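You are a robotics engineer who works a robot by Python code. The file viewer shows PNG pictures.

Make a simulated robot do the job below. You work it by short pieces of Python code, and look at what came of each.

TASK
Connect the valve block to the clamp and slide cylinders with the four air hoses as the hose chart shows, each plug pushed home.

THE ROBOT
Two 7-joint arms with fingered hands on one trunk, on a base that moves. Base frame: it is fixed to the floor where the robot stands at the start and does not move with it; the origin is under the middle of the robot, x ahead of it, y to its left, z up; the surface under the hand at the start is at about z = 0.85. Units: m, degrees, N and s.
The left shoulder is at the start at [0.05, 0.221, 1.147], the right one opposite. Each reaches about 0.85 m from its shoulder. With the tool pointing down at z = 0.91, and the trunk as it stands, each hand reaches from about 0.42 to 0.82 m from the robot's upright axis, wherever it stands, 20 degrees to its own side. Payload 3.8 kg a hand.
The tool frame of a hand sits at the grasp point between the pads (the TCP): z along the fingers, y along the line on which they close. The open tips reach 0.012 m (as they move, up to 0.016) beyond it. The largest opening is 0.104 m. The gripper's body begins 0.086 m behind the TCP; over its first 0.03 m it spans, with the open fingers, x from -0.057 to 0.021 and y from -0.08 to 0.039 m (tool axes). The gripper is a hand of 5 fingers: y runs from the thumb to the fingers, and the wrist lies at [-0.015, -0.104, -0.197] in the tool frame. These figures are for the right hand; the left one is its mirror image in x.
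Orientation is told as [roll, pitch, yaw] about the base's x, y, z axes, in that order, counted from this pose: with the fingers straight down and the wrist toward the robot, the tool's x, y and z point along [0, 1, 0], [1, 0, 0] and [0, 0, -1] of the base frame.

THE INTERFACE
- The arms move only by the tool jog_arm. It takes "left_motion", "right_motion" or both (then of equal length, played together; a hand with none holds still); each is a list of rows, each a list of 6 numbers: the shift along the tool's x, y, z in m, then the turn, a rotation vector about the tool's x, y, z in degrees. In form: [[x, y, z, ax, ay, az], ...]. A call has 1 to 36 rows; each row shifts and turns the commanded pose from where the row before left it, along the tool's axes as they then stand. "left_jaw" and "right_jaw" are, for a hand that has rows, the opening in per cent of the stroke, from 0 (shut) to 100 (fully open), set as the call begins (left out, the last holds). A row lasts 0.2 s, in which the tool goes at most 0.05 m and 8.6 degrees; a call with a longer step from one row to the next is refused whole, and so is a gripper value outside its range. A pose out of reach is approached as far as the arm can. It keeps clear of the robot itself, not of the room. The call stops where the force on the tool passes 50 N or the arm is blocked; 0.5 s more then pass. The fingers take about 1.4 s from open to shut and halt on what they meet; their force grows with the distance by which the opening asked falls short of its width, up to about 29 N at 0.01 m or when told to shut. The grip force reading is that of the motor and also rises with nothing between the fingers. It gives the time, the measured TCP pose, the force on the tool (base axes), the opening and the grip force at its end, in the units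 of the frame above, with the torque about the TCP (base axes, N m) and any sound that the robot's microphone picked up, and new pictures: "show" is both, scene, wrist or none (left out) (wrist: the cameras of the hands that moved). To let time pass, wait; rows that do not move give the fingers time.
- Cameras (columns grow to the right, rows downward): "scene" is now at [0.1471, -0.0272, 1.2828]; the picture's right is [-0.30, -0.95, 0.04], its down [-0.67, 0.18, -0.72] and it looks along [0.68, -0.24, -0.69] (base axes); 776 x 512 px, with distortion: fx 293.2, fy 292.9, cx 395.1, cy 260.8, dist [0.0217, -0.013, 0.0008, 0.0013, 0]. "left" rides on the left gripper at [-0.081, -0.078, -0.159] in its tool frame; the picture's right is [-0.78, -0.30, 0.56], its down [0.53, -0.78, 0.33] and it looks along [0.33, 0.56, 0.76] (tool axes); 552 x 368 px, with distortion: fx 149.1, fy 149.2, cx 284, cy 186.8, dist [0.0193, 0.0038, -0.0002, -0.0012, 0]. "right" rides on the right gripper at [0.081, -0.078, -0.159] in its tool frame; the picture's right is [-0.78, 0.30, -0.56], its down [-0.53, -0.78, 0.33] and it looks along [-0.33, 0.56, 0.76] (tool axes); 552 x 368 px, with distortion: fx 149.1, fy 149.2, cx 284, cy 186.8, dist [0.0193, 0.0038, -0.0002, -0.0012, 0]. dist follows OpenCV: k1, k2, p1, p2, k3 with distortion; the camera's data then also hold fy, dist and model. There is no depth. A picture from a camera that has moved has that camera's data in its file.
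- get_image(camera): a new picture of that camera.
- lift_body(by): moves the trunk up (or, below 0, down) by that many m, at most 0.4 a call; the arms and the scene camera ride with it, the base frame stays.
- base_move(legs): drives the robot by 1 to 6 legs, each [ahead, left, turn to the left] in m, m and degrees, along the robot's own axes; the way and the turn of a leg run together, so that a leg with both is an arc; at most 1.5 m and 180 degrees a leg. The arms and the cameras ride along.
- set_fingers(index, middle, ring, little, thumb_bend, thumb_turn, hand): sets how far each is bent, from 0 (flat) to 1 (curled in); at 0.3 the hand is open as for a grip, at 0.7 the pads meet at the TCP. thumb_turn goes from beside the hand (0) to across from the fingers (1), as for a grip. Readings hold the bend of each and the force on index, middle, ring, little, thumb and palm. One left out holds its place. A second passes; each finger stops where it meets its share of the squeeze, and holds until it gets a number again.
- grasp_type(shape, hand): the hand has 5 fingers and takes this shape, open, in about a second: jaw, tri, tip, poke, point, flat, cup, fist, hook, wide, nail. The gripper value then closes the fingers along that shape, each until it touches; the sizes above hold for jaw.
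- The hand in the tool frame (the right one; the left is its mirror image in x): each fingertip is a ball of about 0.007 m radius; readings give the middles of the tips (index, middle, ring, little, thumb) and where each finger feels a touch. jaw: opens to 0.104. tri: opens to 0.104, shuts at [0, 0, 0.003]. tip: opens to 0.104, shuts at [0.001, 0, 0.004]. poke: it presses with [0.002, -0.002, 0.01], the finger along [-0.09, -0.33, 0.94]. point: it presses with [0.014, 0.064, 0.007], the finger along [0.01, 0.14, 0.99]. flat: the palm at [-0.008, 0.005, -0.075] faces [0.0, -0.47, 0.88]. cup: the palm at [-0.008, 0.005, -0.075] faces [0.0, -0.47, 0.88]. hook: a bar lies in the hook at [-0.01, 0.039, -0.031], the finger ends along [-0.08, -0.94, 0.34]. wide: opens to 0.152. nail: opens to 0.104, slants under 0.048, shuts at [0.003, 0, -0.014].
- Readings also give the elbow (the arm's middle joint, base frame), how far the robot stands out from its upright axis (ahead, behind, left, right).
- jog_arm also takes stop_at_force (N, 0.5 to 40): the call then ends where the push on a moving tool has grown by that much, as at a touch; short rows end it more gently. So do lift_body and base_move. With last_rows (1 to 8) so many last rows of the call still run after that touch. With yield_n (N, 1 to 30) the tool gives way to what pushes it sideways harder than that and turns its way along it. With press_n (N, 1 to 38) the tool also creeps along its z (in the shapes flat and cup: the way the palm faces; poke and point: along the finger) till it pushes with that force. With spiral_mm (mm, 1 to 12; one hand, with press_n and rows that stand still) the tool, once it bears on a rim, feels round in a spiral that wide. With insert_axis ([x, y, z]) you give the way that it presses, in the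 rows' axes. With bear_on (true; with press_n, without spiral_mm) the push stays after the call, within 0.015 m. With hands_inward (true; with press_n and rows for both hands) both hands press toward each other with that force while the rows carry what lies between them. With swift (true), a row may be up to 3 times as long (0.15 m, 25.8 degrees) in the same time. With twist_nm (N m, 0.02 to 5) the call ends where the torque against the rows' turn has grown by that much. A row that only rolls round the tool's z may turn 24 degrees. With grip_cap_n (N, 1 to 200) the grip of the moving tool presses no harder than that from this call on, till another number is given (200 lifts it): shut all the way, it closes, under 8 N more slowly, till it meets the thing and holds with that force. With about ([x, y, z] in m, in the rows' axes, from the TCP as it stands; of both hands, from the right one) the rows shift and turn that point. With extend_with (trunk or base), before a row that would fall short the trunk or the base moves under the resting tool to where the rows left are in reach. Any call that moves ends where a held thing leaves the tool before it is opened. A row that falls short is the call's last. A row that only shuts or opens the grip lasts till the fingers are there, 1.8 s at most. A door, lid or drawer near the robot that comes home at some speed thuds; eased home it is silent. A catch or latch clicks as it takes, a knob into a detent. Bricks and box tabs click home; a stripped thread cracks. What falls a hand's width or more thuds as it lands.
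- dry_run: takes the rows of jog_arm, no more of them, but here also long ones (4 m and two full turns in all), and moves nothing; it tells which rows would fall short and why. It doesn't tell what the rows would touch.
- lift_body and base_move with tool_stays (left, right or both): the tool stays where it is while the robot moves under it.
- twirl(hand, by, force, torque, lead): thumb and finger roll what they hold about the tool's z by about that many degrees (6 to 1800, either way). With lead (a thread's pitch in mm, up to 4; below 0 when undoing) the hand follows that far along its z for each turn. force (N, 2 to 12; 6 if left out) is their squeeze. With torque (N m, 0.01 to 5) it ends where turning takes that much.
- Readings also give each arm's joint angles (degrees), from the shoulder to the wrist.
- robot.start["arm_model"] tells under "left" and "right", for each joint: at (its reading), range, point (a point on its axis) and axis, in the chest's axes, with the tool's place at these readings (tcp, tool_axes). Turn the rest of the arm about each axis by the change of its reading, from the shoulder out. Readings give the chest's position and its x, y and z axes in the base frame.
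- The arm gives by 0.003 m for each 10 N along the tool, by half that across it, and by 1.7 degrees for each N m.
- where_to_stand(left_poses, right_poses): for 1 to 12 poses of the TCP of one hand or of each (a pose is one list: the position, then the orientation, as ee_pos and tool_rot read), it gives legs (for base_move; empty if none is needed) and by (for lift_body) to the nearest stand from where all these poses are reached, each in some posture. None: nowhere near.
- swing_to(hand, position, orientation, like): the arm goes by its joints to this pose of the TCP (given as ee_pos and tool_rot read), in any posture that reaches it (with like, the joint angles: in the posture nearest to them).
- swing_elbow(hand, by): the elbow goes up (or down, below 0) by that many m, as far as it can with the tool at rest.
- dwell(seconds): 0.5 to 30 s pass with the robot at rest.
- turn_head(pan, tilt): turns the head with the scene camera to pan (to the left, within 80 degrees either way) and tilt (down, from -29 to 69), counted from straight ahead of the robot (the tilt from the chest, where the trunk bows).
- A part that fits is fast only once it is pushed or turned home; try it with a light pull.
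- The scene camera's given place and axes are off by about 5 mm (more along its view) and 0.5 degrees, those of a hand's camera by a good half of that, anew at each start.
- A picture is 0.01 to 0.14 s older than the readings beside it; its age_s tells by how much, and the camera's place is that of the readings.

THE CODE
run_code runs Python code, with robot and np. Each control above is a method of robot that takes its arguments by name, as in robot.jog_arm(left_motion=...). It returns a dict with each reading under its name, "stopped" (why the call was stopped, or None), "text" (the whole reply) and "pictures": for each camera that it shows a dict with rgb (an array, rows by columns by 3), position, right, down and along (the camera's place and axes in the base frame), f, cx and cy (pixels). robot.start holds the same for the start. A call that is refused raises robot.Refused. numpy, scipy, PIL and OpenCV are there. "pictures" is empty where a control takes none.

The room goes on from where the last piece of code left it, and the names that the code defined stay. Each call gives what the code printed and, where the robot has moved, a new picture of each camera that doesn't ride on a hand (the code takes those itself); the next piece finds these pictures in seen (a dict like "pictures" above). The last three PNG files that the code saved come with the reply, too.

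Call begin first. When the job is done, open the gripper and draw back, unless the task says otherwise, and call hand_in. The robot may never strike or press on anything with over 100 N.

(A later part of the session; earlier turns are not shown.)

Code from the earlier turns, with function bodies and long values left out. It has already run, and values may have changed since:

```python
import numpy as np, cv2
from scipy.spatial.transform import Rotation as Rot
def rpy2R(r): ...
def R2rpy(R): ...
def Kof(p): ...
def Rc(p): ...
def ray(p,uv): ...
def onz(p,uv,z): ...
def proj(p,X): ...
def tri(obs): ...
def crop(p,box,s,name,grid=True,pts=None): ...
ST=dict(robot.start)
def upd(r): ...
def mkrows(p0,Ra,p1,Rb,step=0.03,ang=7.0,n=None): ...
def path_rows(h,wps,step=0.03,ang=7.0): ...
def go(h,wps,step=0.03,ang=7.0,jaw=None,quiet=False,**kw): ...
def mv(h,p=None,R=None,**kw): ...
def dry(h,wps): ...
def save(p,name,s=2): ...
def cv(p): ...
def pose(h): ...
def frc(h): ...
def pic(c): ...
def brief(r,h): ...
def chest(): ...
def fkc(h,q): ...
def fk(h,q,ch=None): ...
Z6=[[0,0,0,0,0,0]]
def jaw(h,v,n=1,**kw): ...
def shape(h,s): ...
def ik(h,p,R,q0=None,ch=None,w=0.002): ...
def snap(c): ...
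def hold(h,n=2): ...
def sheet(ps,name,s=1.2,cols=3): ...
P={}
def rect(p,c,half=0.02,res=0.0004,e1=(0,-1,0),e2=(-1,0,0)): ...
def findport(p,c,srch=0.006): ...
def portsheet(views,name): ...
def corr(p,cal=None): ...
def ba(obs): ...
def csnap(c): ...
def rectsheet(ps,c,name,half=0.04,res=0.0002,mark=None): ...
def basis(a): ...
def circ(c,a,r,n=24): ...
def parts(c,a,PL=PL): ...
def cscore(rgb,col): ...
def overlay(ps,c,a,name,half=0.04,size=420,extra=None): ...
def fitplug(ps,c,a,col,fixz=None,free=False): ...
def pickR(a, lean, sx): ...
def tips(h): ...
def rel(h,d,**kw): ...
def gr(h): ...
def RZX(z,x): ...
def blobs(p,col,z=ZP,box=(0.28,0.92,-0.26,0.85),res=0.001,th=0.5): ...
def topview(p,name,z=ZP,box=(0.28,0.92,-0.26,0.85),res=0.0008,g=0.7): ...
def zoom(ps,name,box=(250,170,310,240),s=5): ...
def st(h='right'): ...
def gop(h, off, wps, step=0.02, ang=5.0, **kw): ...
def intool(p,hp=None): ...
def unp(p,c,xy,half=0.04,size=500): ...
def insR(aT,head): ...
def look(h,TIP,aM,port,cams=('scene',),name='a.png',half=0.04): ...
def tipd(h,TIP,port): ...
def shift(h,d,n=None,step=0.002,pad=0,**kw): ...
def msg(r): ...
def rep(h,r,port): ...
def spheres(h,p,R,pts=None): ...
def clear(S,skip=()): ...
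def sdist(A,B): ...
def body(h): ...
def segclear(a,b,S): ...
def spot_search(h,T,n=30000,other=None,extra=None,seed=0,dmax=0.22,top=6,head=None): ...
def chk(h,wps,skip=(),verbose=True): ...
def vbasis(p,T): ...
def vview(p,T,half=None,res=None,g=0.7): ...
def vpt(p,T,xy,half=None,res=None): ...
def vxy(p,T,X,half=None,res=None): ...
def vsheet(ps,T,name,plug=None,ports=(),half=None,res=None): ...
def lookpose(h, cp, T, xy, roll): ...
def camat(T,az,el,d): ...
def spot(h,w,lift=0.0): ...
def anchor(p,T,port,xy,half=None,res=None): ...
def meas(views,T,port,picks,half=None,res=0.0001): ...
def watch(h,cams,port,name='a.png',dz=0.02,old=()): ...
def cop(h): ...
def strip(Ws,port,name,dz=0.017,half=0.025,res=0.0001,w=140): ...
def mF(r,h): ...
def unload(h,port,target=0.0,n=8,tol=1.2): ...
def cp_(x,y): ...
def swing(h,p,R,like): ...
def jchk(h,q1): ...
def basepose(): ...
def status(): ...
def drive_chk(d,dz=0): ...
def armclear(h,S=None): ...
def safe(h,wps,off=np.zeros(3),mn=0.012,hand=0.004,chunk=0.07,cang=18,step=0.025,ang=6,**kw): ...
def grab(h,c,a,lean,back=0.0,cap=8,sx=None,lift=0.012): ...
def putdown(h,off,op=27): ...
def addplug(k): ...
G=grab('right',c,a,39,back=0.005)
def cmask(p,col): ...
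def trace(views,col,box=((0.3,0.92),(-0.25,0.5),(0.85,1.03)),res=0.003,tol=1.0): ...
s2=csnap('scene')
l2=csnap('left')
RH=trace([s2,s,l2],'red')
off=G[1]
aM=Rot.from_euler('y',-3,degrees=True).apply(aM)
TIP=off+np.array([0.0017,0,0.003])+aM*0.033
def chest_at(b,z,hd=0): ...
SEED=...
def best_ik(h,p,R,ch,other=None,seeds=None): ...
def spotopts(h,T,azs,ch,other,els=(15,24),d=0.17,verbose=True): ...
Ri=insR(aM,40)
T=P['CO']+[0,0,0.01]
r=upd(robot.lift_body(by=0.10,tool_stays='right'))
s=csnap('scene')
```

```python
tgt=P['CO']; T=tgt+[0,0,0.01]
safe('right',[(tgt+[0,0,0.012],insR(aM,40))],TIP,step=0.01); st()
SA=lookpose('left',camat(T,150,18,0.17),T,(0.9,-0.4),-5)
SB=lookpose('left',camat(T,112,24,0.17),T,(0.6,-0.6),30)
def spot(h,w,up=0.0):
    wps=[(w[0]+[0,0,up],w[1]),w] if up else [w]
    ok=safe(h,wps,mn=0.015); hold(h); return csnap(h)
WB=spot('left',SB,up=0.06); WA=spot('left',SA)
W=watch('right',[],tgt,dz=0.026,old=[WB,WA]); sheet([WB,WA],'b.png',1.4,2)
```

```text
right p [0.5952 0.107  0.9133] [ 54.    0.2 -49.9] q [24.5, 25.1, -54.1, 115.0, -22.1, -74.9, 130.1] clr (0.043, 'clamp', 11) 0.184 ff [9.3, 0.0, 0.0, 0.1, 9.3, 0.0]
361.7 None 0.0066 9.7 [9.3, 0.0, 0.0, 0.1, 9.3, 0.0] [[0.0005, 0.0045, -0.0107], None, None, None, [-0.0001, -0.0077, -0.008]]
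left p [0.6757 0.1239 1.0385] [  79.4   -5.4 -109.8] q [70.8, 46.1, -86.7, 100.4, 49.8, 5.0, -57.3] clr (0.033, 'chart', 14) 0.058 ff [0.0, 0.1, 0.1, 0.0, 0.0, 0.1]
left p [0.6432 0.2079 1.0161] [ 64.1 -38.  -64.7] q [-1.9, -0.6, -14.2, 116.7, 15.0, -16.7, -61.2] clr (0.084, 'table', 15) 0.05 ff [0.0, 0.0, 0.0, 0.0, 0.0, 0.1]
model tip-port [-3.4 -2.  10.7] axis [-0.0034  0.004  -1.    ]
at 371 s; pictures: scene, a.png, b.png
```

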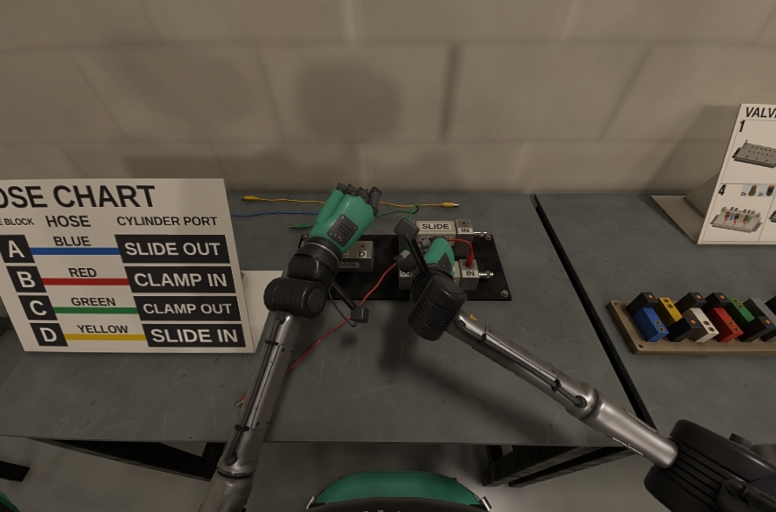

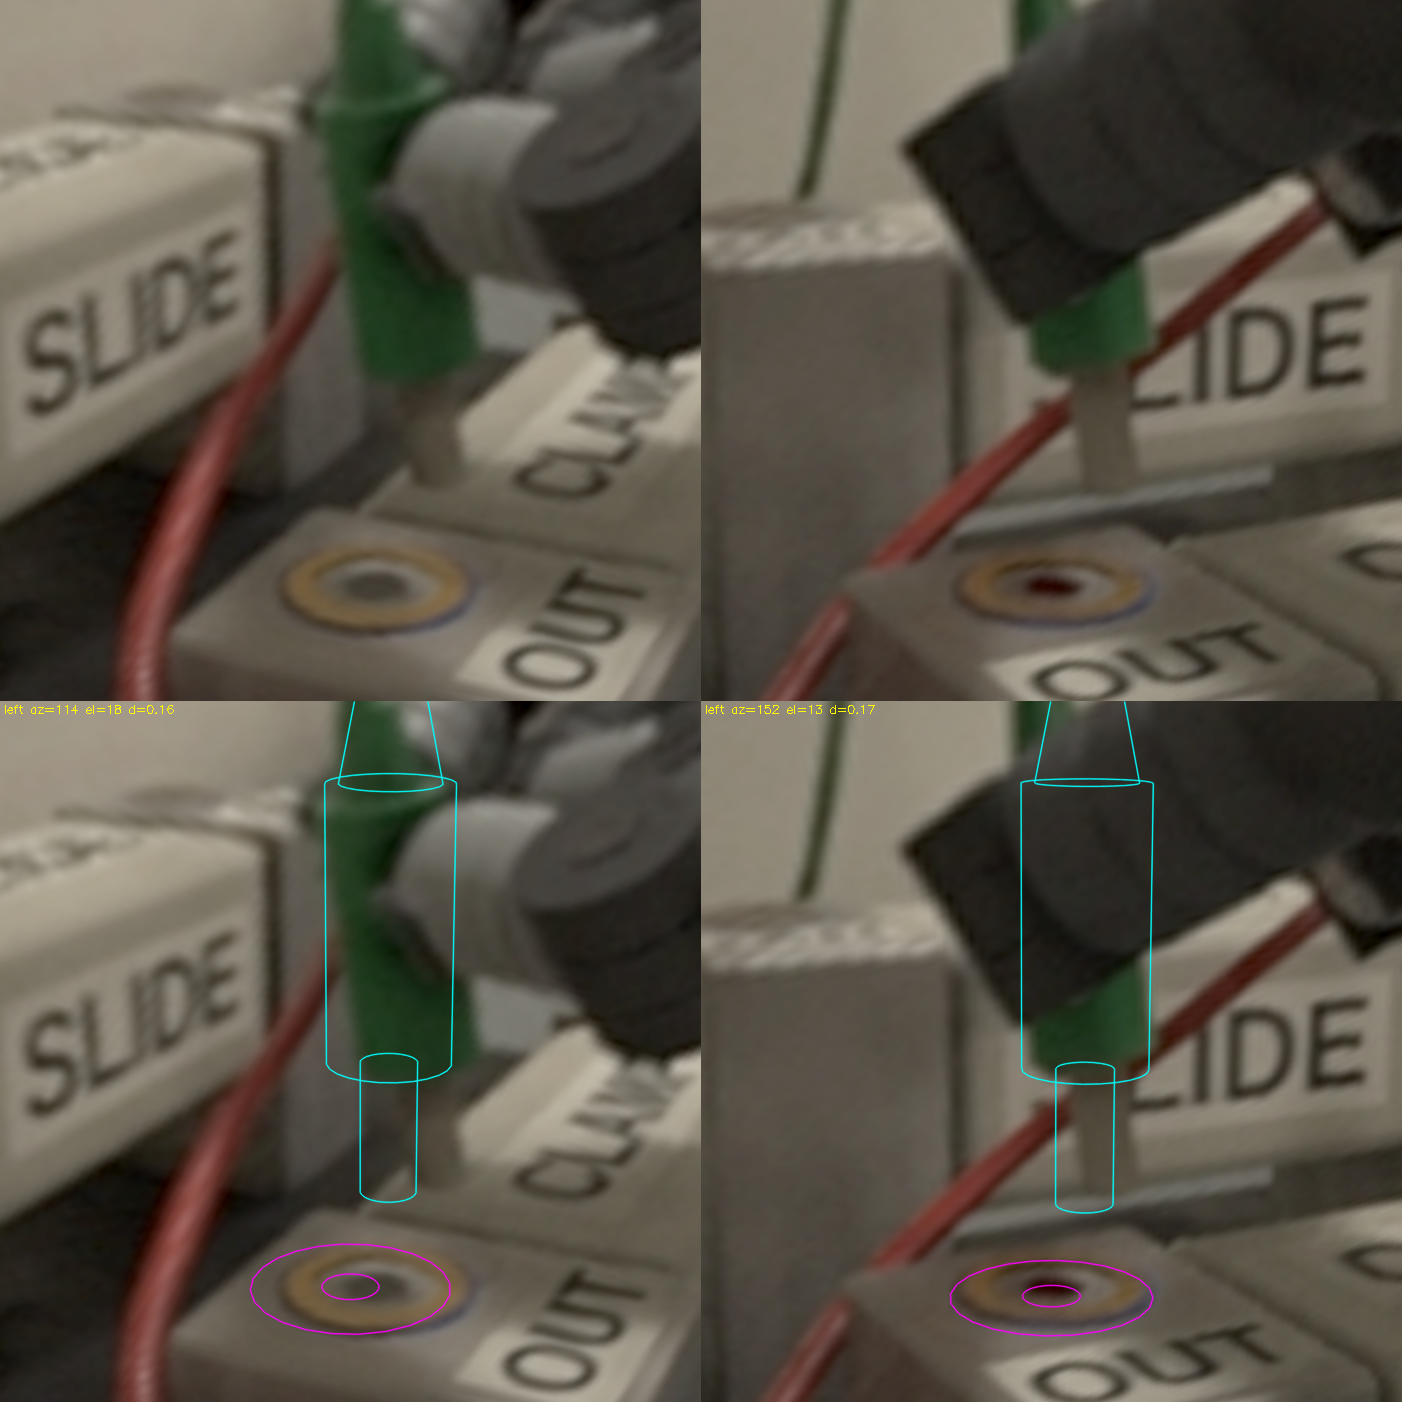

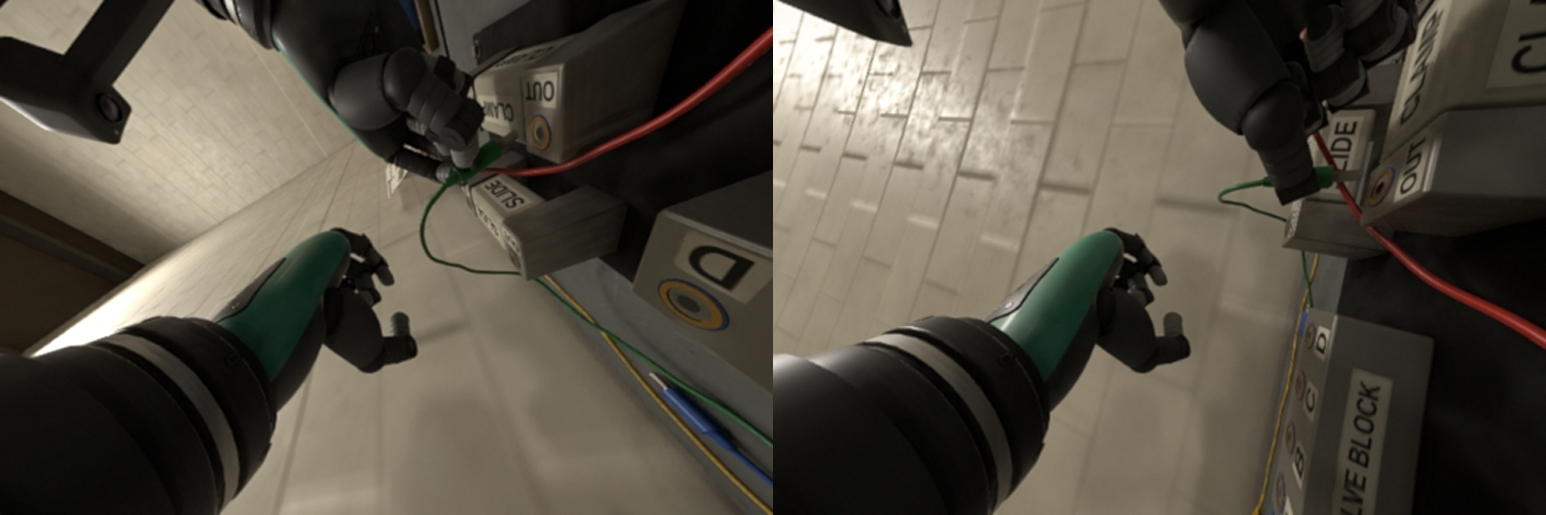

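```python
TV=tgt+[0,0,0.026]
t,ax=meas([WB,WA],TV,tgt,[[(376,587),(439,478),(382,97)],[(353,586),(409,485),(353,95)]])
def setplug(h,t,ax):
    global TIP,aM
    p,R=pose(h); TIP=R.T@(t-p); aM=R.T@ax; print('TIP',TIP,'aM',aM,'lean',np.degrees(np.arcsin(aM[2])).round(1))
setplug('right',t,ax)
gop('right',TIP,[(tgt+[0,0,0.005],insR(aM,40))],ang=2,quiet=True); hold('right',3)
def spotn(h,w,o):
    p=spot(h,w); p['op']=pose(o); print('   other tip-port',tipd(o,TIP,tgt)); return p
print(tipd('right',TIP,tgt)); WA=csnap('left'); WB=spotn('left',SB,'right')
W=watch('right',[],tgt,dz=0.022,old=[WB,WA])
```

```text
tip-port [-5.5 -3.4 12. ] axis [-0.1318 -0.0885 -0.9873] tilt 9.1 len 0.0395 [array([ 0., -0.]), array([-0., -0.])] [array([ 0.6, -0.2]), array([-0.6, -0.2])]
TIP [-0.0226 -0.0011  0.005 ] aM [-0.8916 -0.012   0.4527] lean 26.9
[1.7 1.4 5.9]
left p [0.6756 0.124  1.0389] [  79.4   -5.1 -109.5] q [71.0, 46.0, -86.9, 100.4, 53.1, 5.1, -60.7] clr (0.034, 'chart', 14) 0.076 ff [0.0, 0.1, 0.1, 0.0, 0.0, 0.1]
   other tip-port [1.7 1.5 5.9]
model tip-port [1.7 1.5 5.9] axis [-0.001  -0.0011 -1.    ]
at 378 s; pictures: scene, a.png
```

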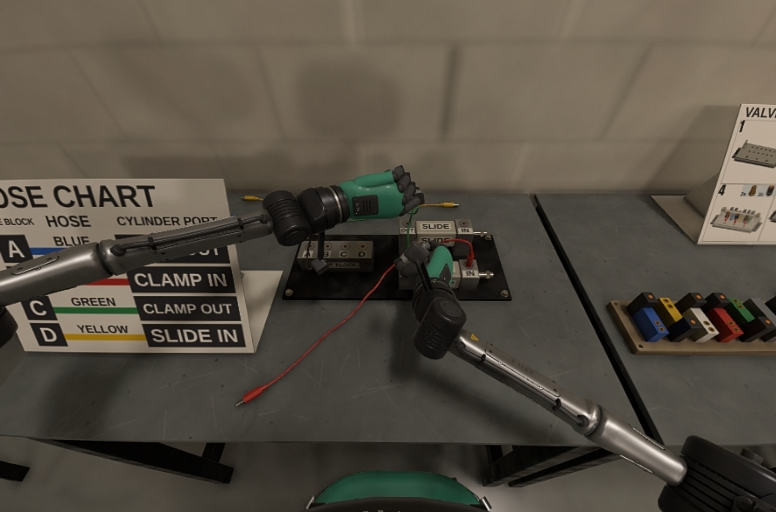

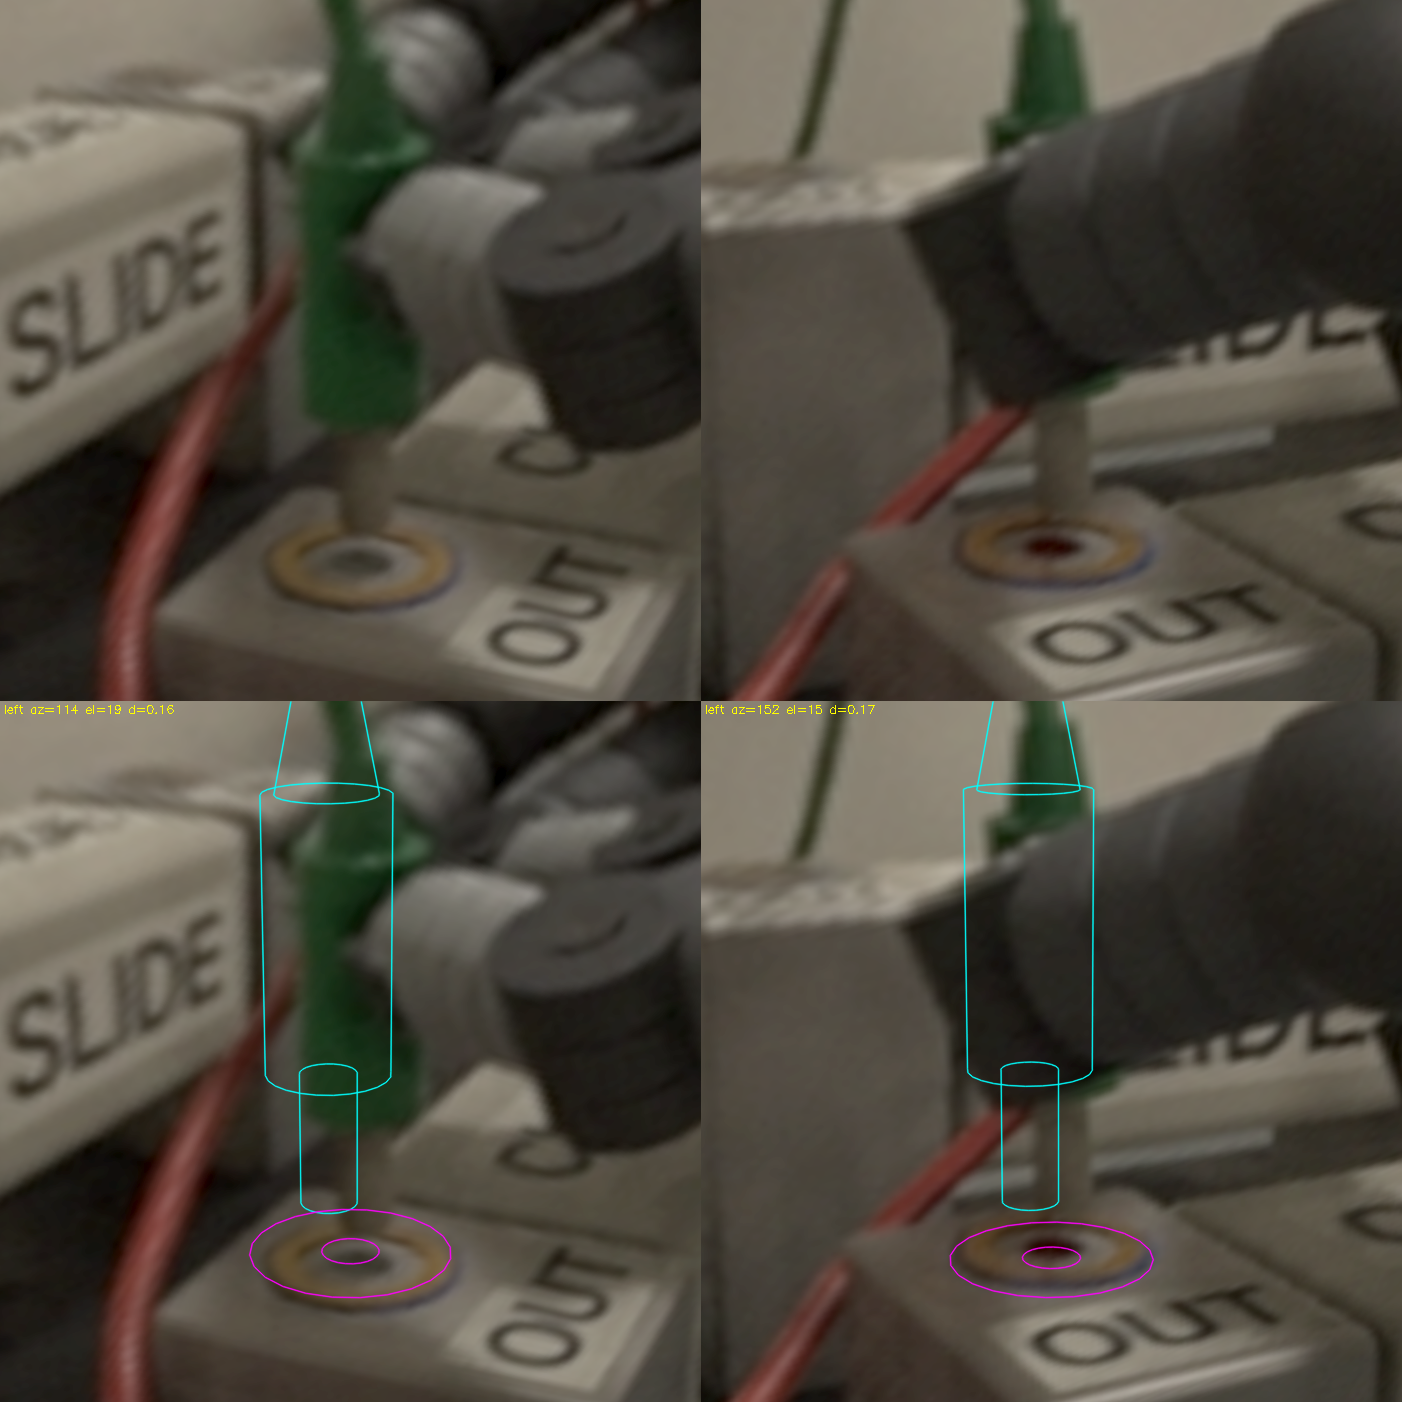

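```python
def push(h,port,total,cam=None,dz=0.002,fmax=19,lat=True,snapstop=True):
    Ws=[]; d=0; F=np.zeros(3); res='end'
    while d<total-1e-6:
        l=F[:2]*0.00025 if (lat and np.linalg.norm(F[:2])>1.5) else np.zeros(2); l=np.clip(l,-0.0008,0.0008)
        r=shift(h,[l[0],l[1],-dz],step=0.0006,pad=3); d+=dz; F=mF(r,h); rep(h,r,port)
        if cam: Ws.append(csnap(cam))
        if 'snap' in r['text'] and snapstop: res='snap'; break
        if F[2]>fmax: res='force'; break
        if r['stopped']: res='stopped'; break
        if max(r[h+'_finger forces'][1:4]+r[h+'_finger forces'][5:])>2.5: res='finger'; break
    print(res,round(d*1000,1)); return Ws,res
shift('right',[0.0001,0.0008,0],pad=2)
Ws,res=push('right',tgt,0.010,'left',fmax=3.5)
strip(Ws[-6:],tgt,'a.png',dz=0.019)
```

```text
379.7 tip [1.5 1.3 3. ] F [-0.1  0.4 -0.1] open 0.0065 ff [9.0, 0.0, 0.0, 0.0, 9.0, 0.0] 
381.2 tip [1.5 2.4 0.9] F [-0.1 -0.1  0.1] open 0.0065 ff [8.4, 0.0, 0.0, 0.0, 8.5, 0.1] 
382.7 tip [1.8 2.6 0.3] F [-0.1  0.1  1.1] open 0.0065 ff [12.3, 0.1, 0.1, 1.1, 12.4, 0.0] 
384.2 tip [ 2.4  1.3 -0. ] F [-1.4  0.   4.7] open 0.0062 ff [17.2, 0.0, 0.1, 3.9, 18.5, 0.0] 
force 8.0
at 384 s; pictures: scene, a.png
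```

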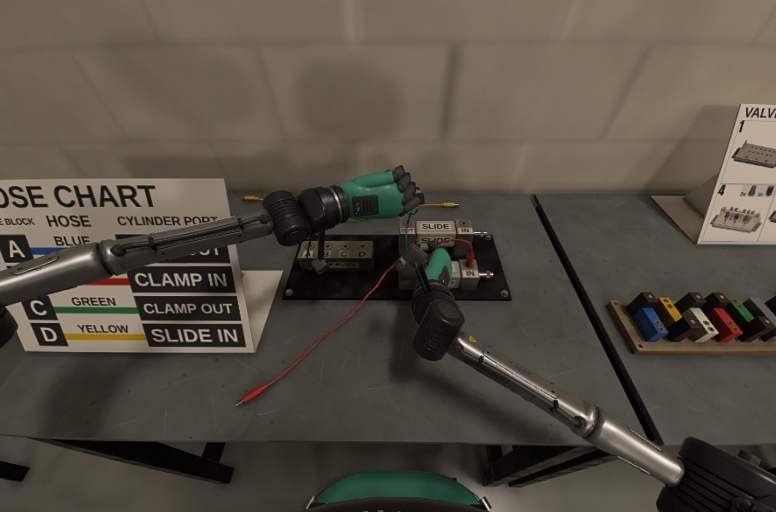

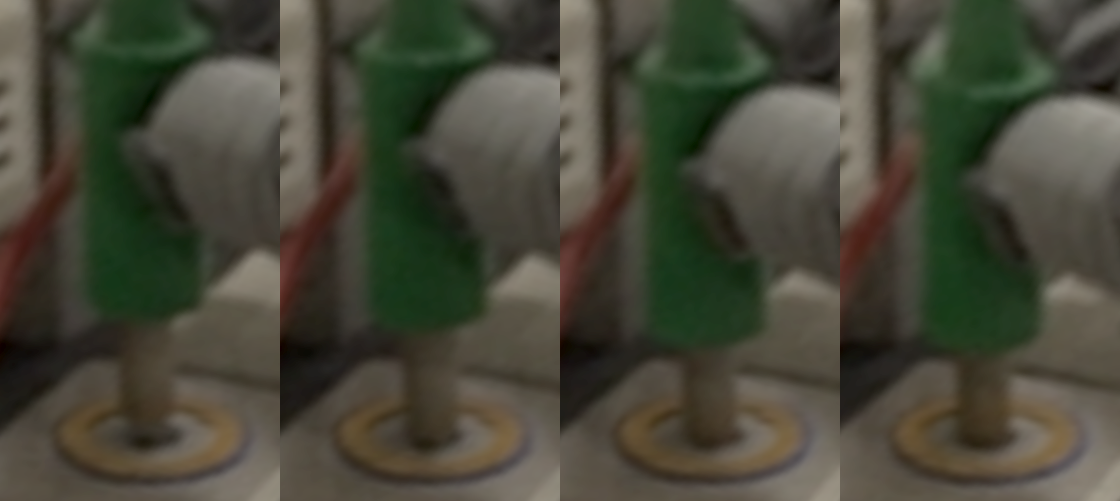

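```python
print(ST['right_touch'],ST['right_bend'],ST['right_fingertips']); p,R=pose('right')
LT_=np.array(ST['right_touch'][3]); print(p+R@LT_, p+R@LT_-tgt)
r=shift('right',[0,0,0.003],pad=3); rep('right',r,tgt)
for hd in (40,25,15,5):
    Rn=insR(aM,hd); print(hd,Rn@(LT_-TIP), list(clear(spheres('right',tgt-[0,0,0.015]-Rn@TIP,Rn)).items())[:2], sdist(spheres('right',tgt-[0,0,0.005]-Rn@TIP,Rn),body('left')))
```

```text
[[0.0021, 0.0042, -0.0089], None, None, [-0.0484, 0.0129, -0.041], [0.0002, -0.0088, -0.0094]] [0.75, 1.0, 1.0, 1.0, 0.5, 1.0] [[0.0047, 0.0092, -0.0136], [-0.0092, -0.0022, -0.0592], [-0.0249, -0.0043, -0.0657], [-0.0361, -0.0058, -0.0714], [0.003, -0.0138, -0.0147]]
[0.5675 0.0634 0.9013] [-0.029  -0.0433 -0.0015]
385.7 tip [0.9 1.8 0.2] F [-0.2 -0.1  0.2] open 0.0058 ff [7.9, 0.0, 0.0, 0.4, 8.2, 0.1] 
40 [-0.0311 -0.0448 -0.002 ] [('clamp', (-0.016, 7)), ('plate', (0.024, 7))] 0.07754487985375194
25 [-0.0416 -0.0352 -0.002 ] [('clamp', (-0.006, 7)), ('plate', (0.024, 7))] 0.06644309667172654
15 [-0.0471 -0.0275 -0.002 ] [('clamp', (-0.0, 7)), ('plate', (0.024, 7))] 0.04577038757058745
5 [-0.0512 -0.0189 -0.002 ] [('clamp', (0.0, 6)), ('plate', (0.024, 7))] 0.023686312241458535
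at 386 s; pictures: scene
```

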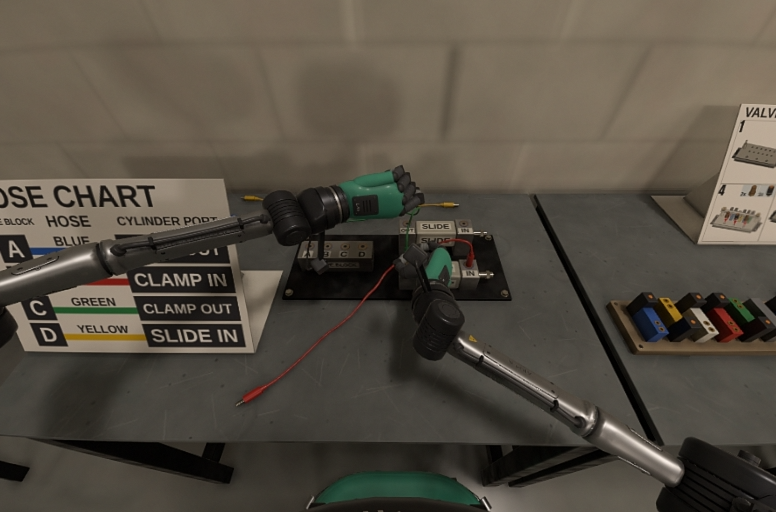

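```python
def turn(h,axT,deg,about,per=2.0,pad=3,**kw):
    n=int(np.ceil(abs(deg)/per)); axT=np.array(axT)/np.linalg.norm(axT)
    return upd(robot.jog_arm(**{h+'_motion':[[0,0,0]+[float(v) for v in axT*deg/n]]*n+Z6*pad},about=[float(v) for v in about],**kw))
print(dry('right',[(tgt-insR(aM,13)@TIP,insR(aM,13))])[:100])
r=turn('right',aM,27,TIP); rep('right',r,tgt); print(R2rpy(pose('right')[1]),ST['right_joint angles'])
W0=csnap('left')
Ws,res=push('right',tgt,0.008,'left',fmax=6)
strip(([W0]+Ws)[-6:],tgt,'a.png',dz=0.019)
```

```text
every row is in reach
right fingertips at the last pose, as now bent (base frame): [[0.562, -0.218, 
389.3 tip [2.1 1.1 1. ] F [-0.2 -0.1 -0.2] open 0.0058 ff [7.9, 0.1, 0.0, 0.0, 7.9, 0.0] 
[ 63.   -0.6 -76.8] [21.5, 7.2, -56.3, 98.9, -49.5, -90.5, 149.1]
391.2 tip [1.6 2.2 0.1] F [0.4 0.  2.4] open 0.0059 ff [12.1, 0.0, 0.0, 0.0, 12.1, 0.1] 
392.7 tip [ 1.2  2.3 -1.6] F [0.4 0.2 4.5] open 0.0054 ff [17.3, 0.0, 0.1, 0.0, 17.2, 0.1] 
394.2 tip [ 1.5  2.5 -1.7] F [ 0.8 -0.3  7.3] open 0.0055 ff [18.2, 0.0, 0.1, 0.0, 17.4, 0.0] 
force 6.0
at 394 s; pictures: scene, a.png
```

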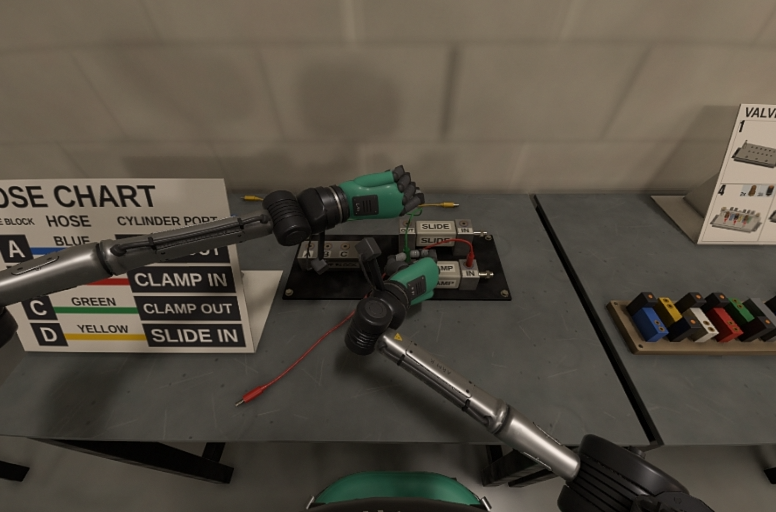

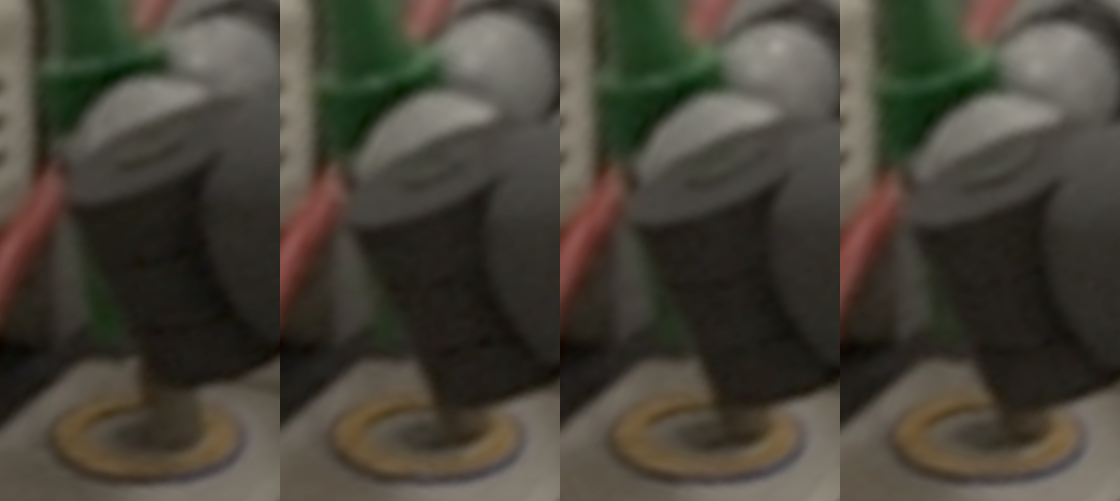

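```python
r=shift('right',[0,0,0.011],pad=3); rep('right',r,tgt)
WB=csnap('left')
T=tgt+[0,0,0.01]; O=spotopts('left',T,[85,95,135,145],chest(),body('right'),els=(12,18,26))
W=watch('right',['right'],tgt,dz=0.024,old=[WB])
```

```text
396.1 tip [3.5 1.6 7.6] F [-0.2  0.1 -0.4] open 0.0055 ff [9.2, 0.1, 0.1, 0.0, 9.1, 0.0] 
 az 85 clr 0.035 el 26 (0.5, -0.6) 20 [0.6975 0.0871 1.0142] [  69.   -6. -130.] [  39.   -2.   -8.   73.   75.  -77. -140.] (0.035, 'chart', 19)
 az 95 clr 0.027 el 26 (0.9, -0.15) 0 [0.662  0.0872 1.0345] [  67.  -28. -136.] [  39.   -6.    1.   70.   83.  -87. -130.] (0.027, 'chart', 19)
 az 135 clr 0.024 el 12 (0.9, -0.5) 0 [0.6608 0.2084 1.0159] [ 70. -40. -81.] [  9.  25. -25. 109.  24.  -2. -45.] (0.028, 'chart', 14)
model tip-port [3.5 1.6 7.6] axis [-0.0014 -0.0005 -1.    ]
at 396 s; pictures: scene, a.png
```

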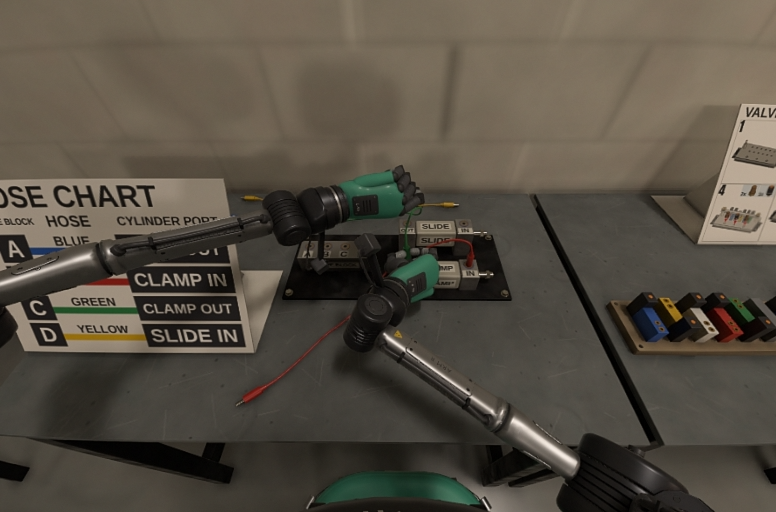

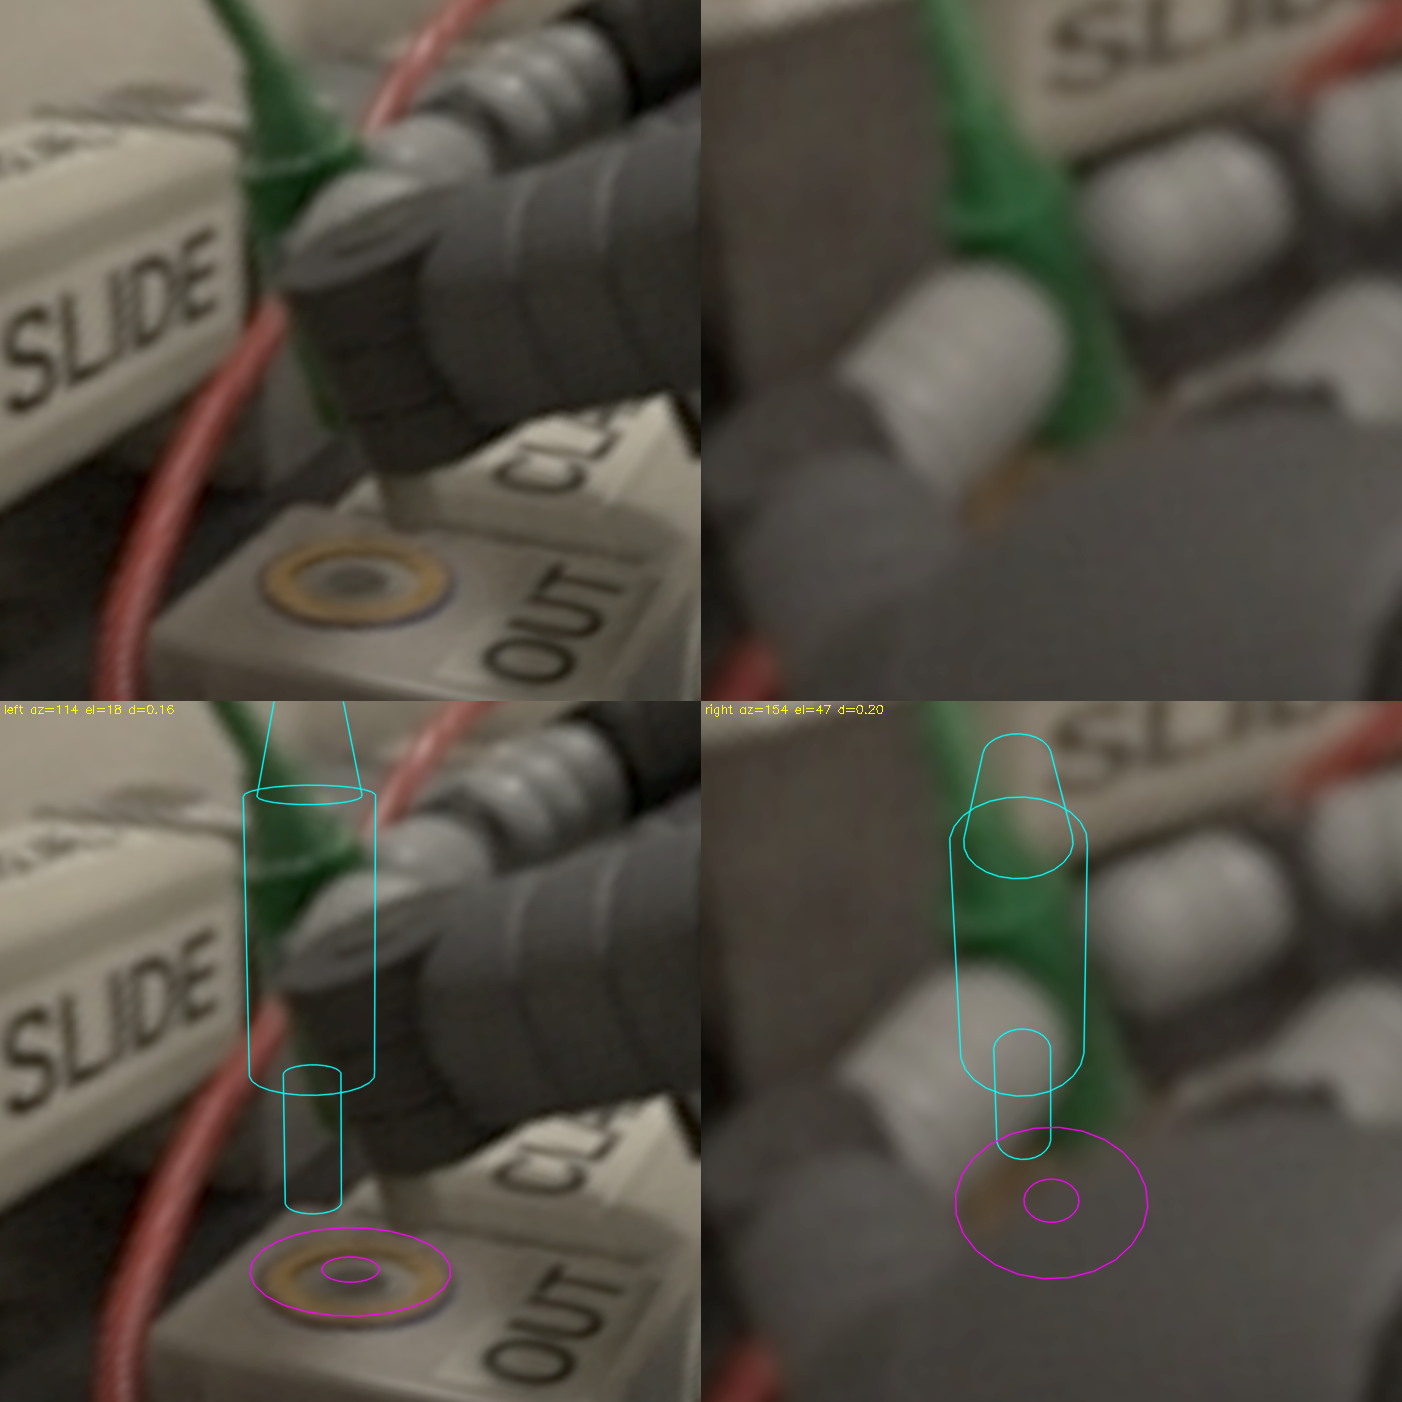

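```python
PINCH=TIP-aM*0.033
aM=Rot.from_euler('y',-16,degrees=True).apply(aM); TIP=PINCH+aM*0.033; print(aM,TIP,np.degrees(np.arcsin(aM[2])))
p,R=pose('right'); Rn=R@Rot.from_euler('y',12,degrees=True).as_matrix(); print(Rn@aM)
print(dry('right',[(p+R@PINCH-Rn@PINCH,Rn)])[:200])
if (Rn@aM)[2]<-0.99:
    shift('right',[0,0,0.002])
    r=turn('right',[0,1,0],12,PINCH); rep('right',r,tgt); print(ST['right_joint angles'],list(clear(body('right')).items())[:3])
    WB=csnap('left')
    SA=lookpose('left',camat(T,137,13,0.175),T,(0.9,-0.5),0)
    WA=spotn('left',SA,'right')
    W=watch('right',[],tgt,dz=0.024,old=[WB,WA])
```

```text
[-0.9818 -0.012   0.1894] [-0.0256 -0.0011 -0.0037] 10.916804161874682
[-0.0692 -0.0166 -0.9975]
every row is in reach
right fingertips at the last pose, as now bent (base frame): [[0.564, -0.217, 0.94], [0.522, -0.193, 0.939], [0.512, -0.188, 0.926], [0.505, -0.184, 0.915], [0.569, -0.196, 0.939
398.5 tip [0.  1.7 8.7] F [-0.2  0.2 -0.2] open 0.0055 ff [9.2, 0.1, 0.0, 0.1, 9.1, 0.0] 
[20.5, 8.6, -58.8, 96.2, -58.8, -86.3, 161.7] [('clamp', (-0.001, 7)), ('plate', (0.037, 7)), ('table', (0.045, 7))]
ABORT (0.036, 'chart', 14) ('valve', (0.078, 3)) 0.009139032212758795 at [0.655  0.2126 1.0175] [ 70. -39. -78.] [  5.  20. -20. 112.  41.  -6. -68.]
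   other tip-port [-0.   1.6  8.9]
model tip-port [-0.   1.6  8.9] axis [-0.0702 -0.0199 -0.9973]
at 401 s; pictures: scene, a.png
```

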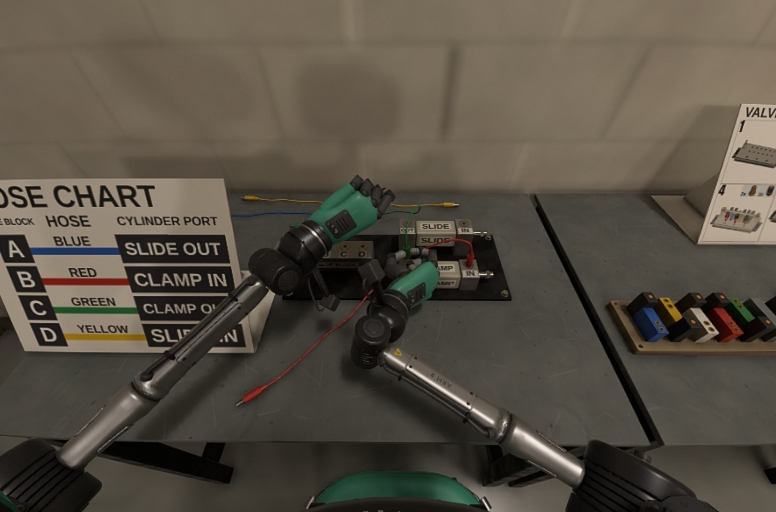

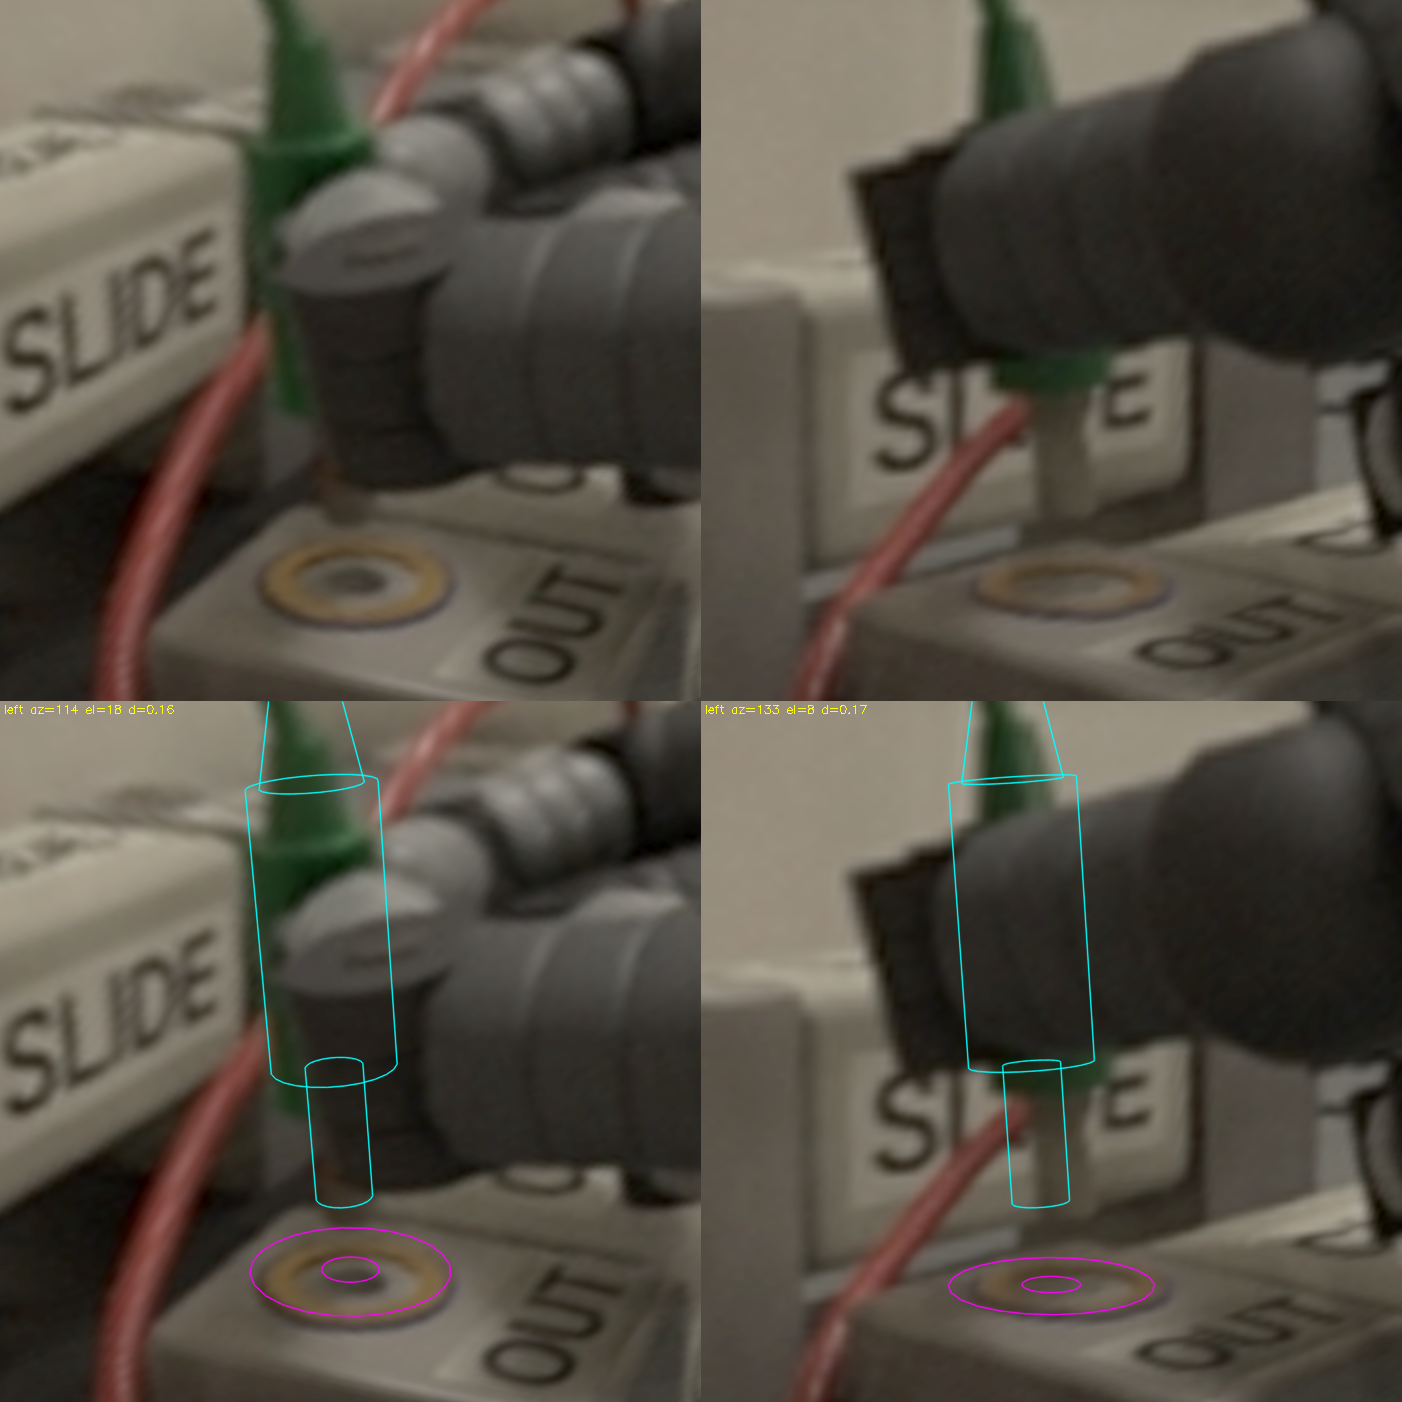

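```python
shift('right',[-0.0005,-0.0003,-0.005],pad=2); W0=csnap('left')
Ws,res=push('right',tgt,0.009,'left',dz=0.0015,fmax=3.0)
print(ST['right_touch'])
strip(([W0]+Ws)[-6:],tgt,'a.png',dz=0.019)
```

```text
403.4 tip [-0.3 -0.5  1.3] F [-0.   0.2 -0.2] open 0.0055 ff [8.7, 0.0, 0.1, 0.0, 8.6, 0.1] 
405.3 tip [-1.2  0.6  0.7] F [-0.1  0.2  0.6] open 0.0003 ff [0.1, 0.0, 0.7, 0.1, 0.1, 0.1] stopped in row 6 (right hand): the held thing left the tool; the commanded pose is now the measured one
stopped 3.0
[None, None, [-0.0373, 0.017, -0.0342], None, None]
at 405 s; pictures: scene, a.png
```

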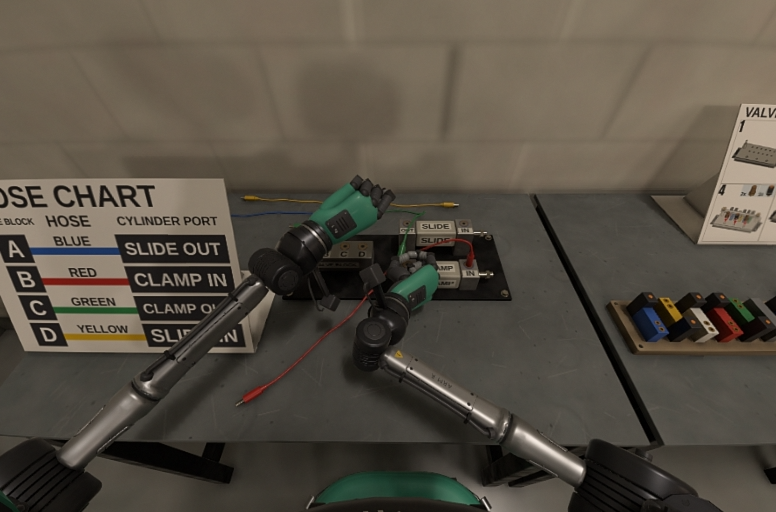

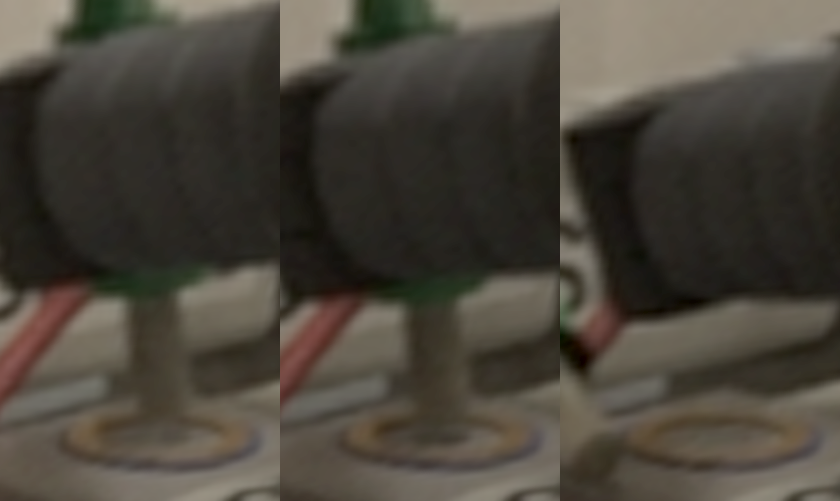

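```python
shift('right',[-0.004,0,0.006]); jaw('right',26)
p,R=pose('right'); gop('right',np.zeros(3),[(p+[-0.04,-0.03,0.03],R@Rot.from_euler('y',-15,degrees=True).as_matrix())],quiet=True)
WL=csnap('left')
safe('right',[([0.54,-0.03,1.04],rpy2R([45,0,-35]))])
s=csnap('scene'); save(WL,'a.png',2); crop(s,(280,180,500,310),6,'b.png')
```

```text
right p [ 0.5395 -0.0317  1.0409] [ 44.8   0.1 -35.1] q [11.0, 58.2, -18.4, 142.4, 23.0, -69.6, 106.3] clr (0.153, 'plugCI', 11) 0.174 ff [0.1, 0.0, 0.1, 0.0, 0.0, 0.0]
at 412 s; pictures: scene, a.png, b.png
```

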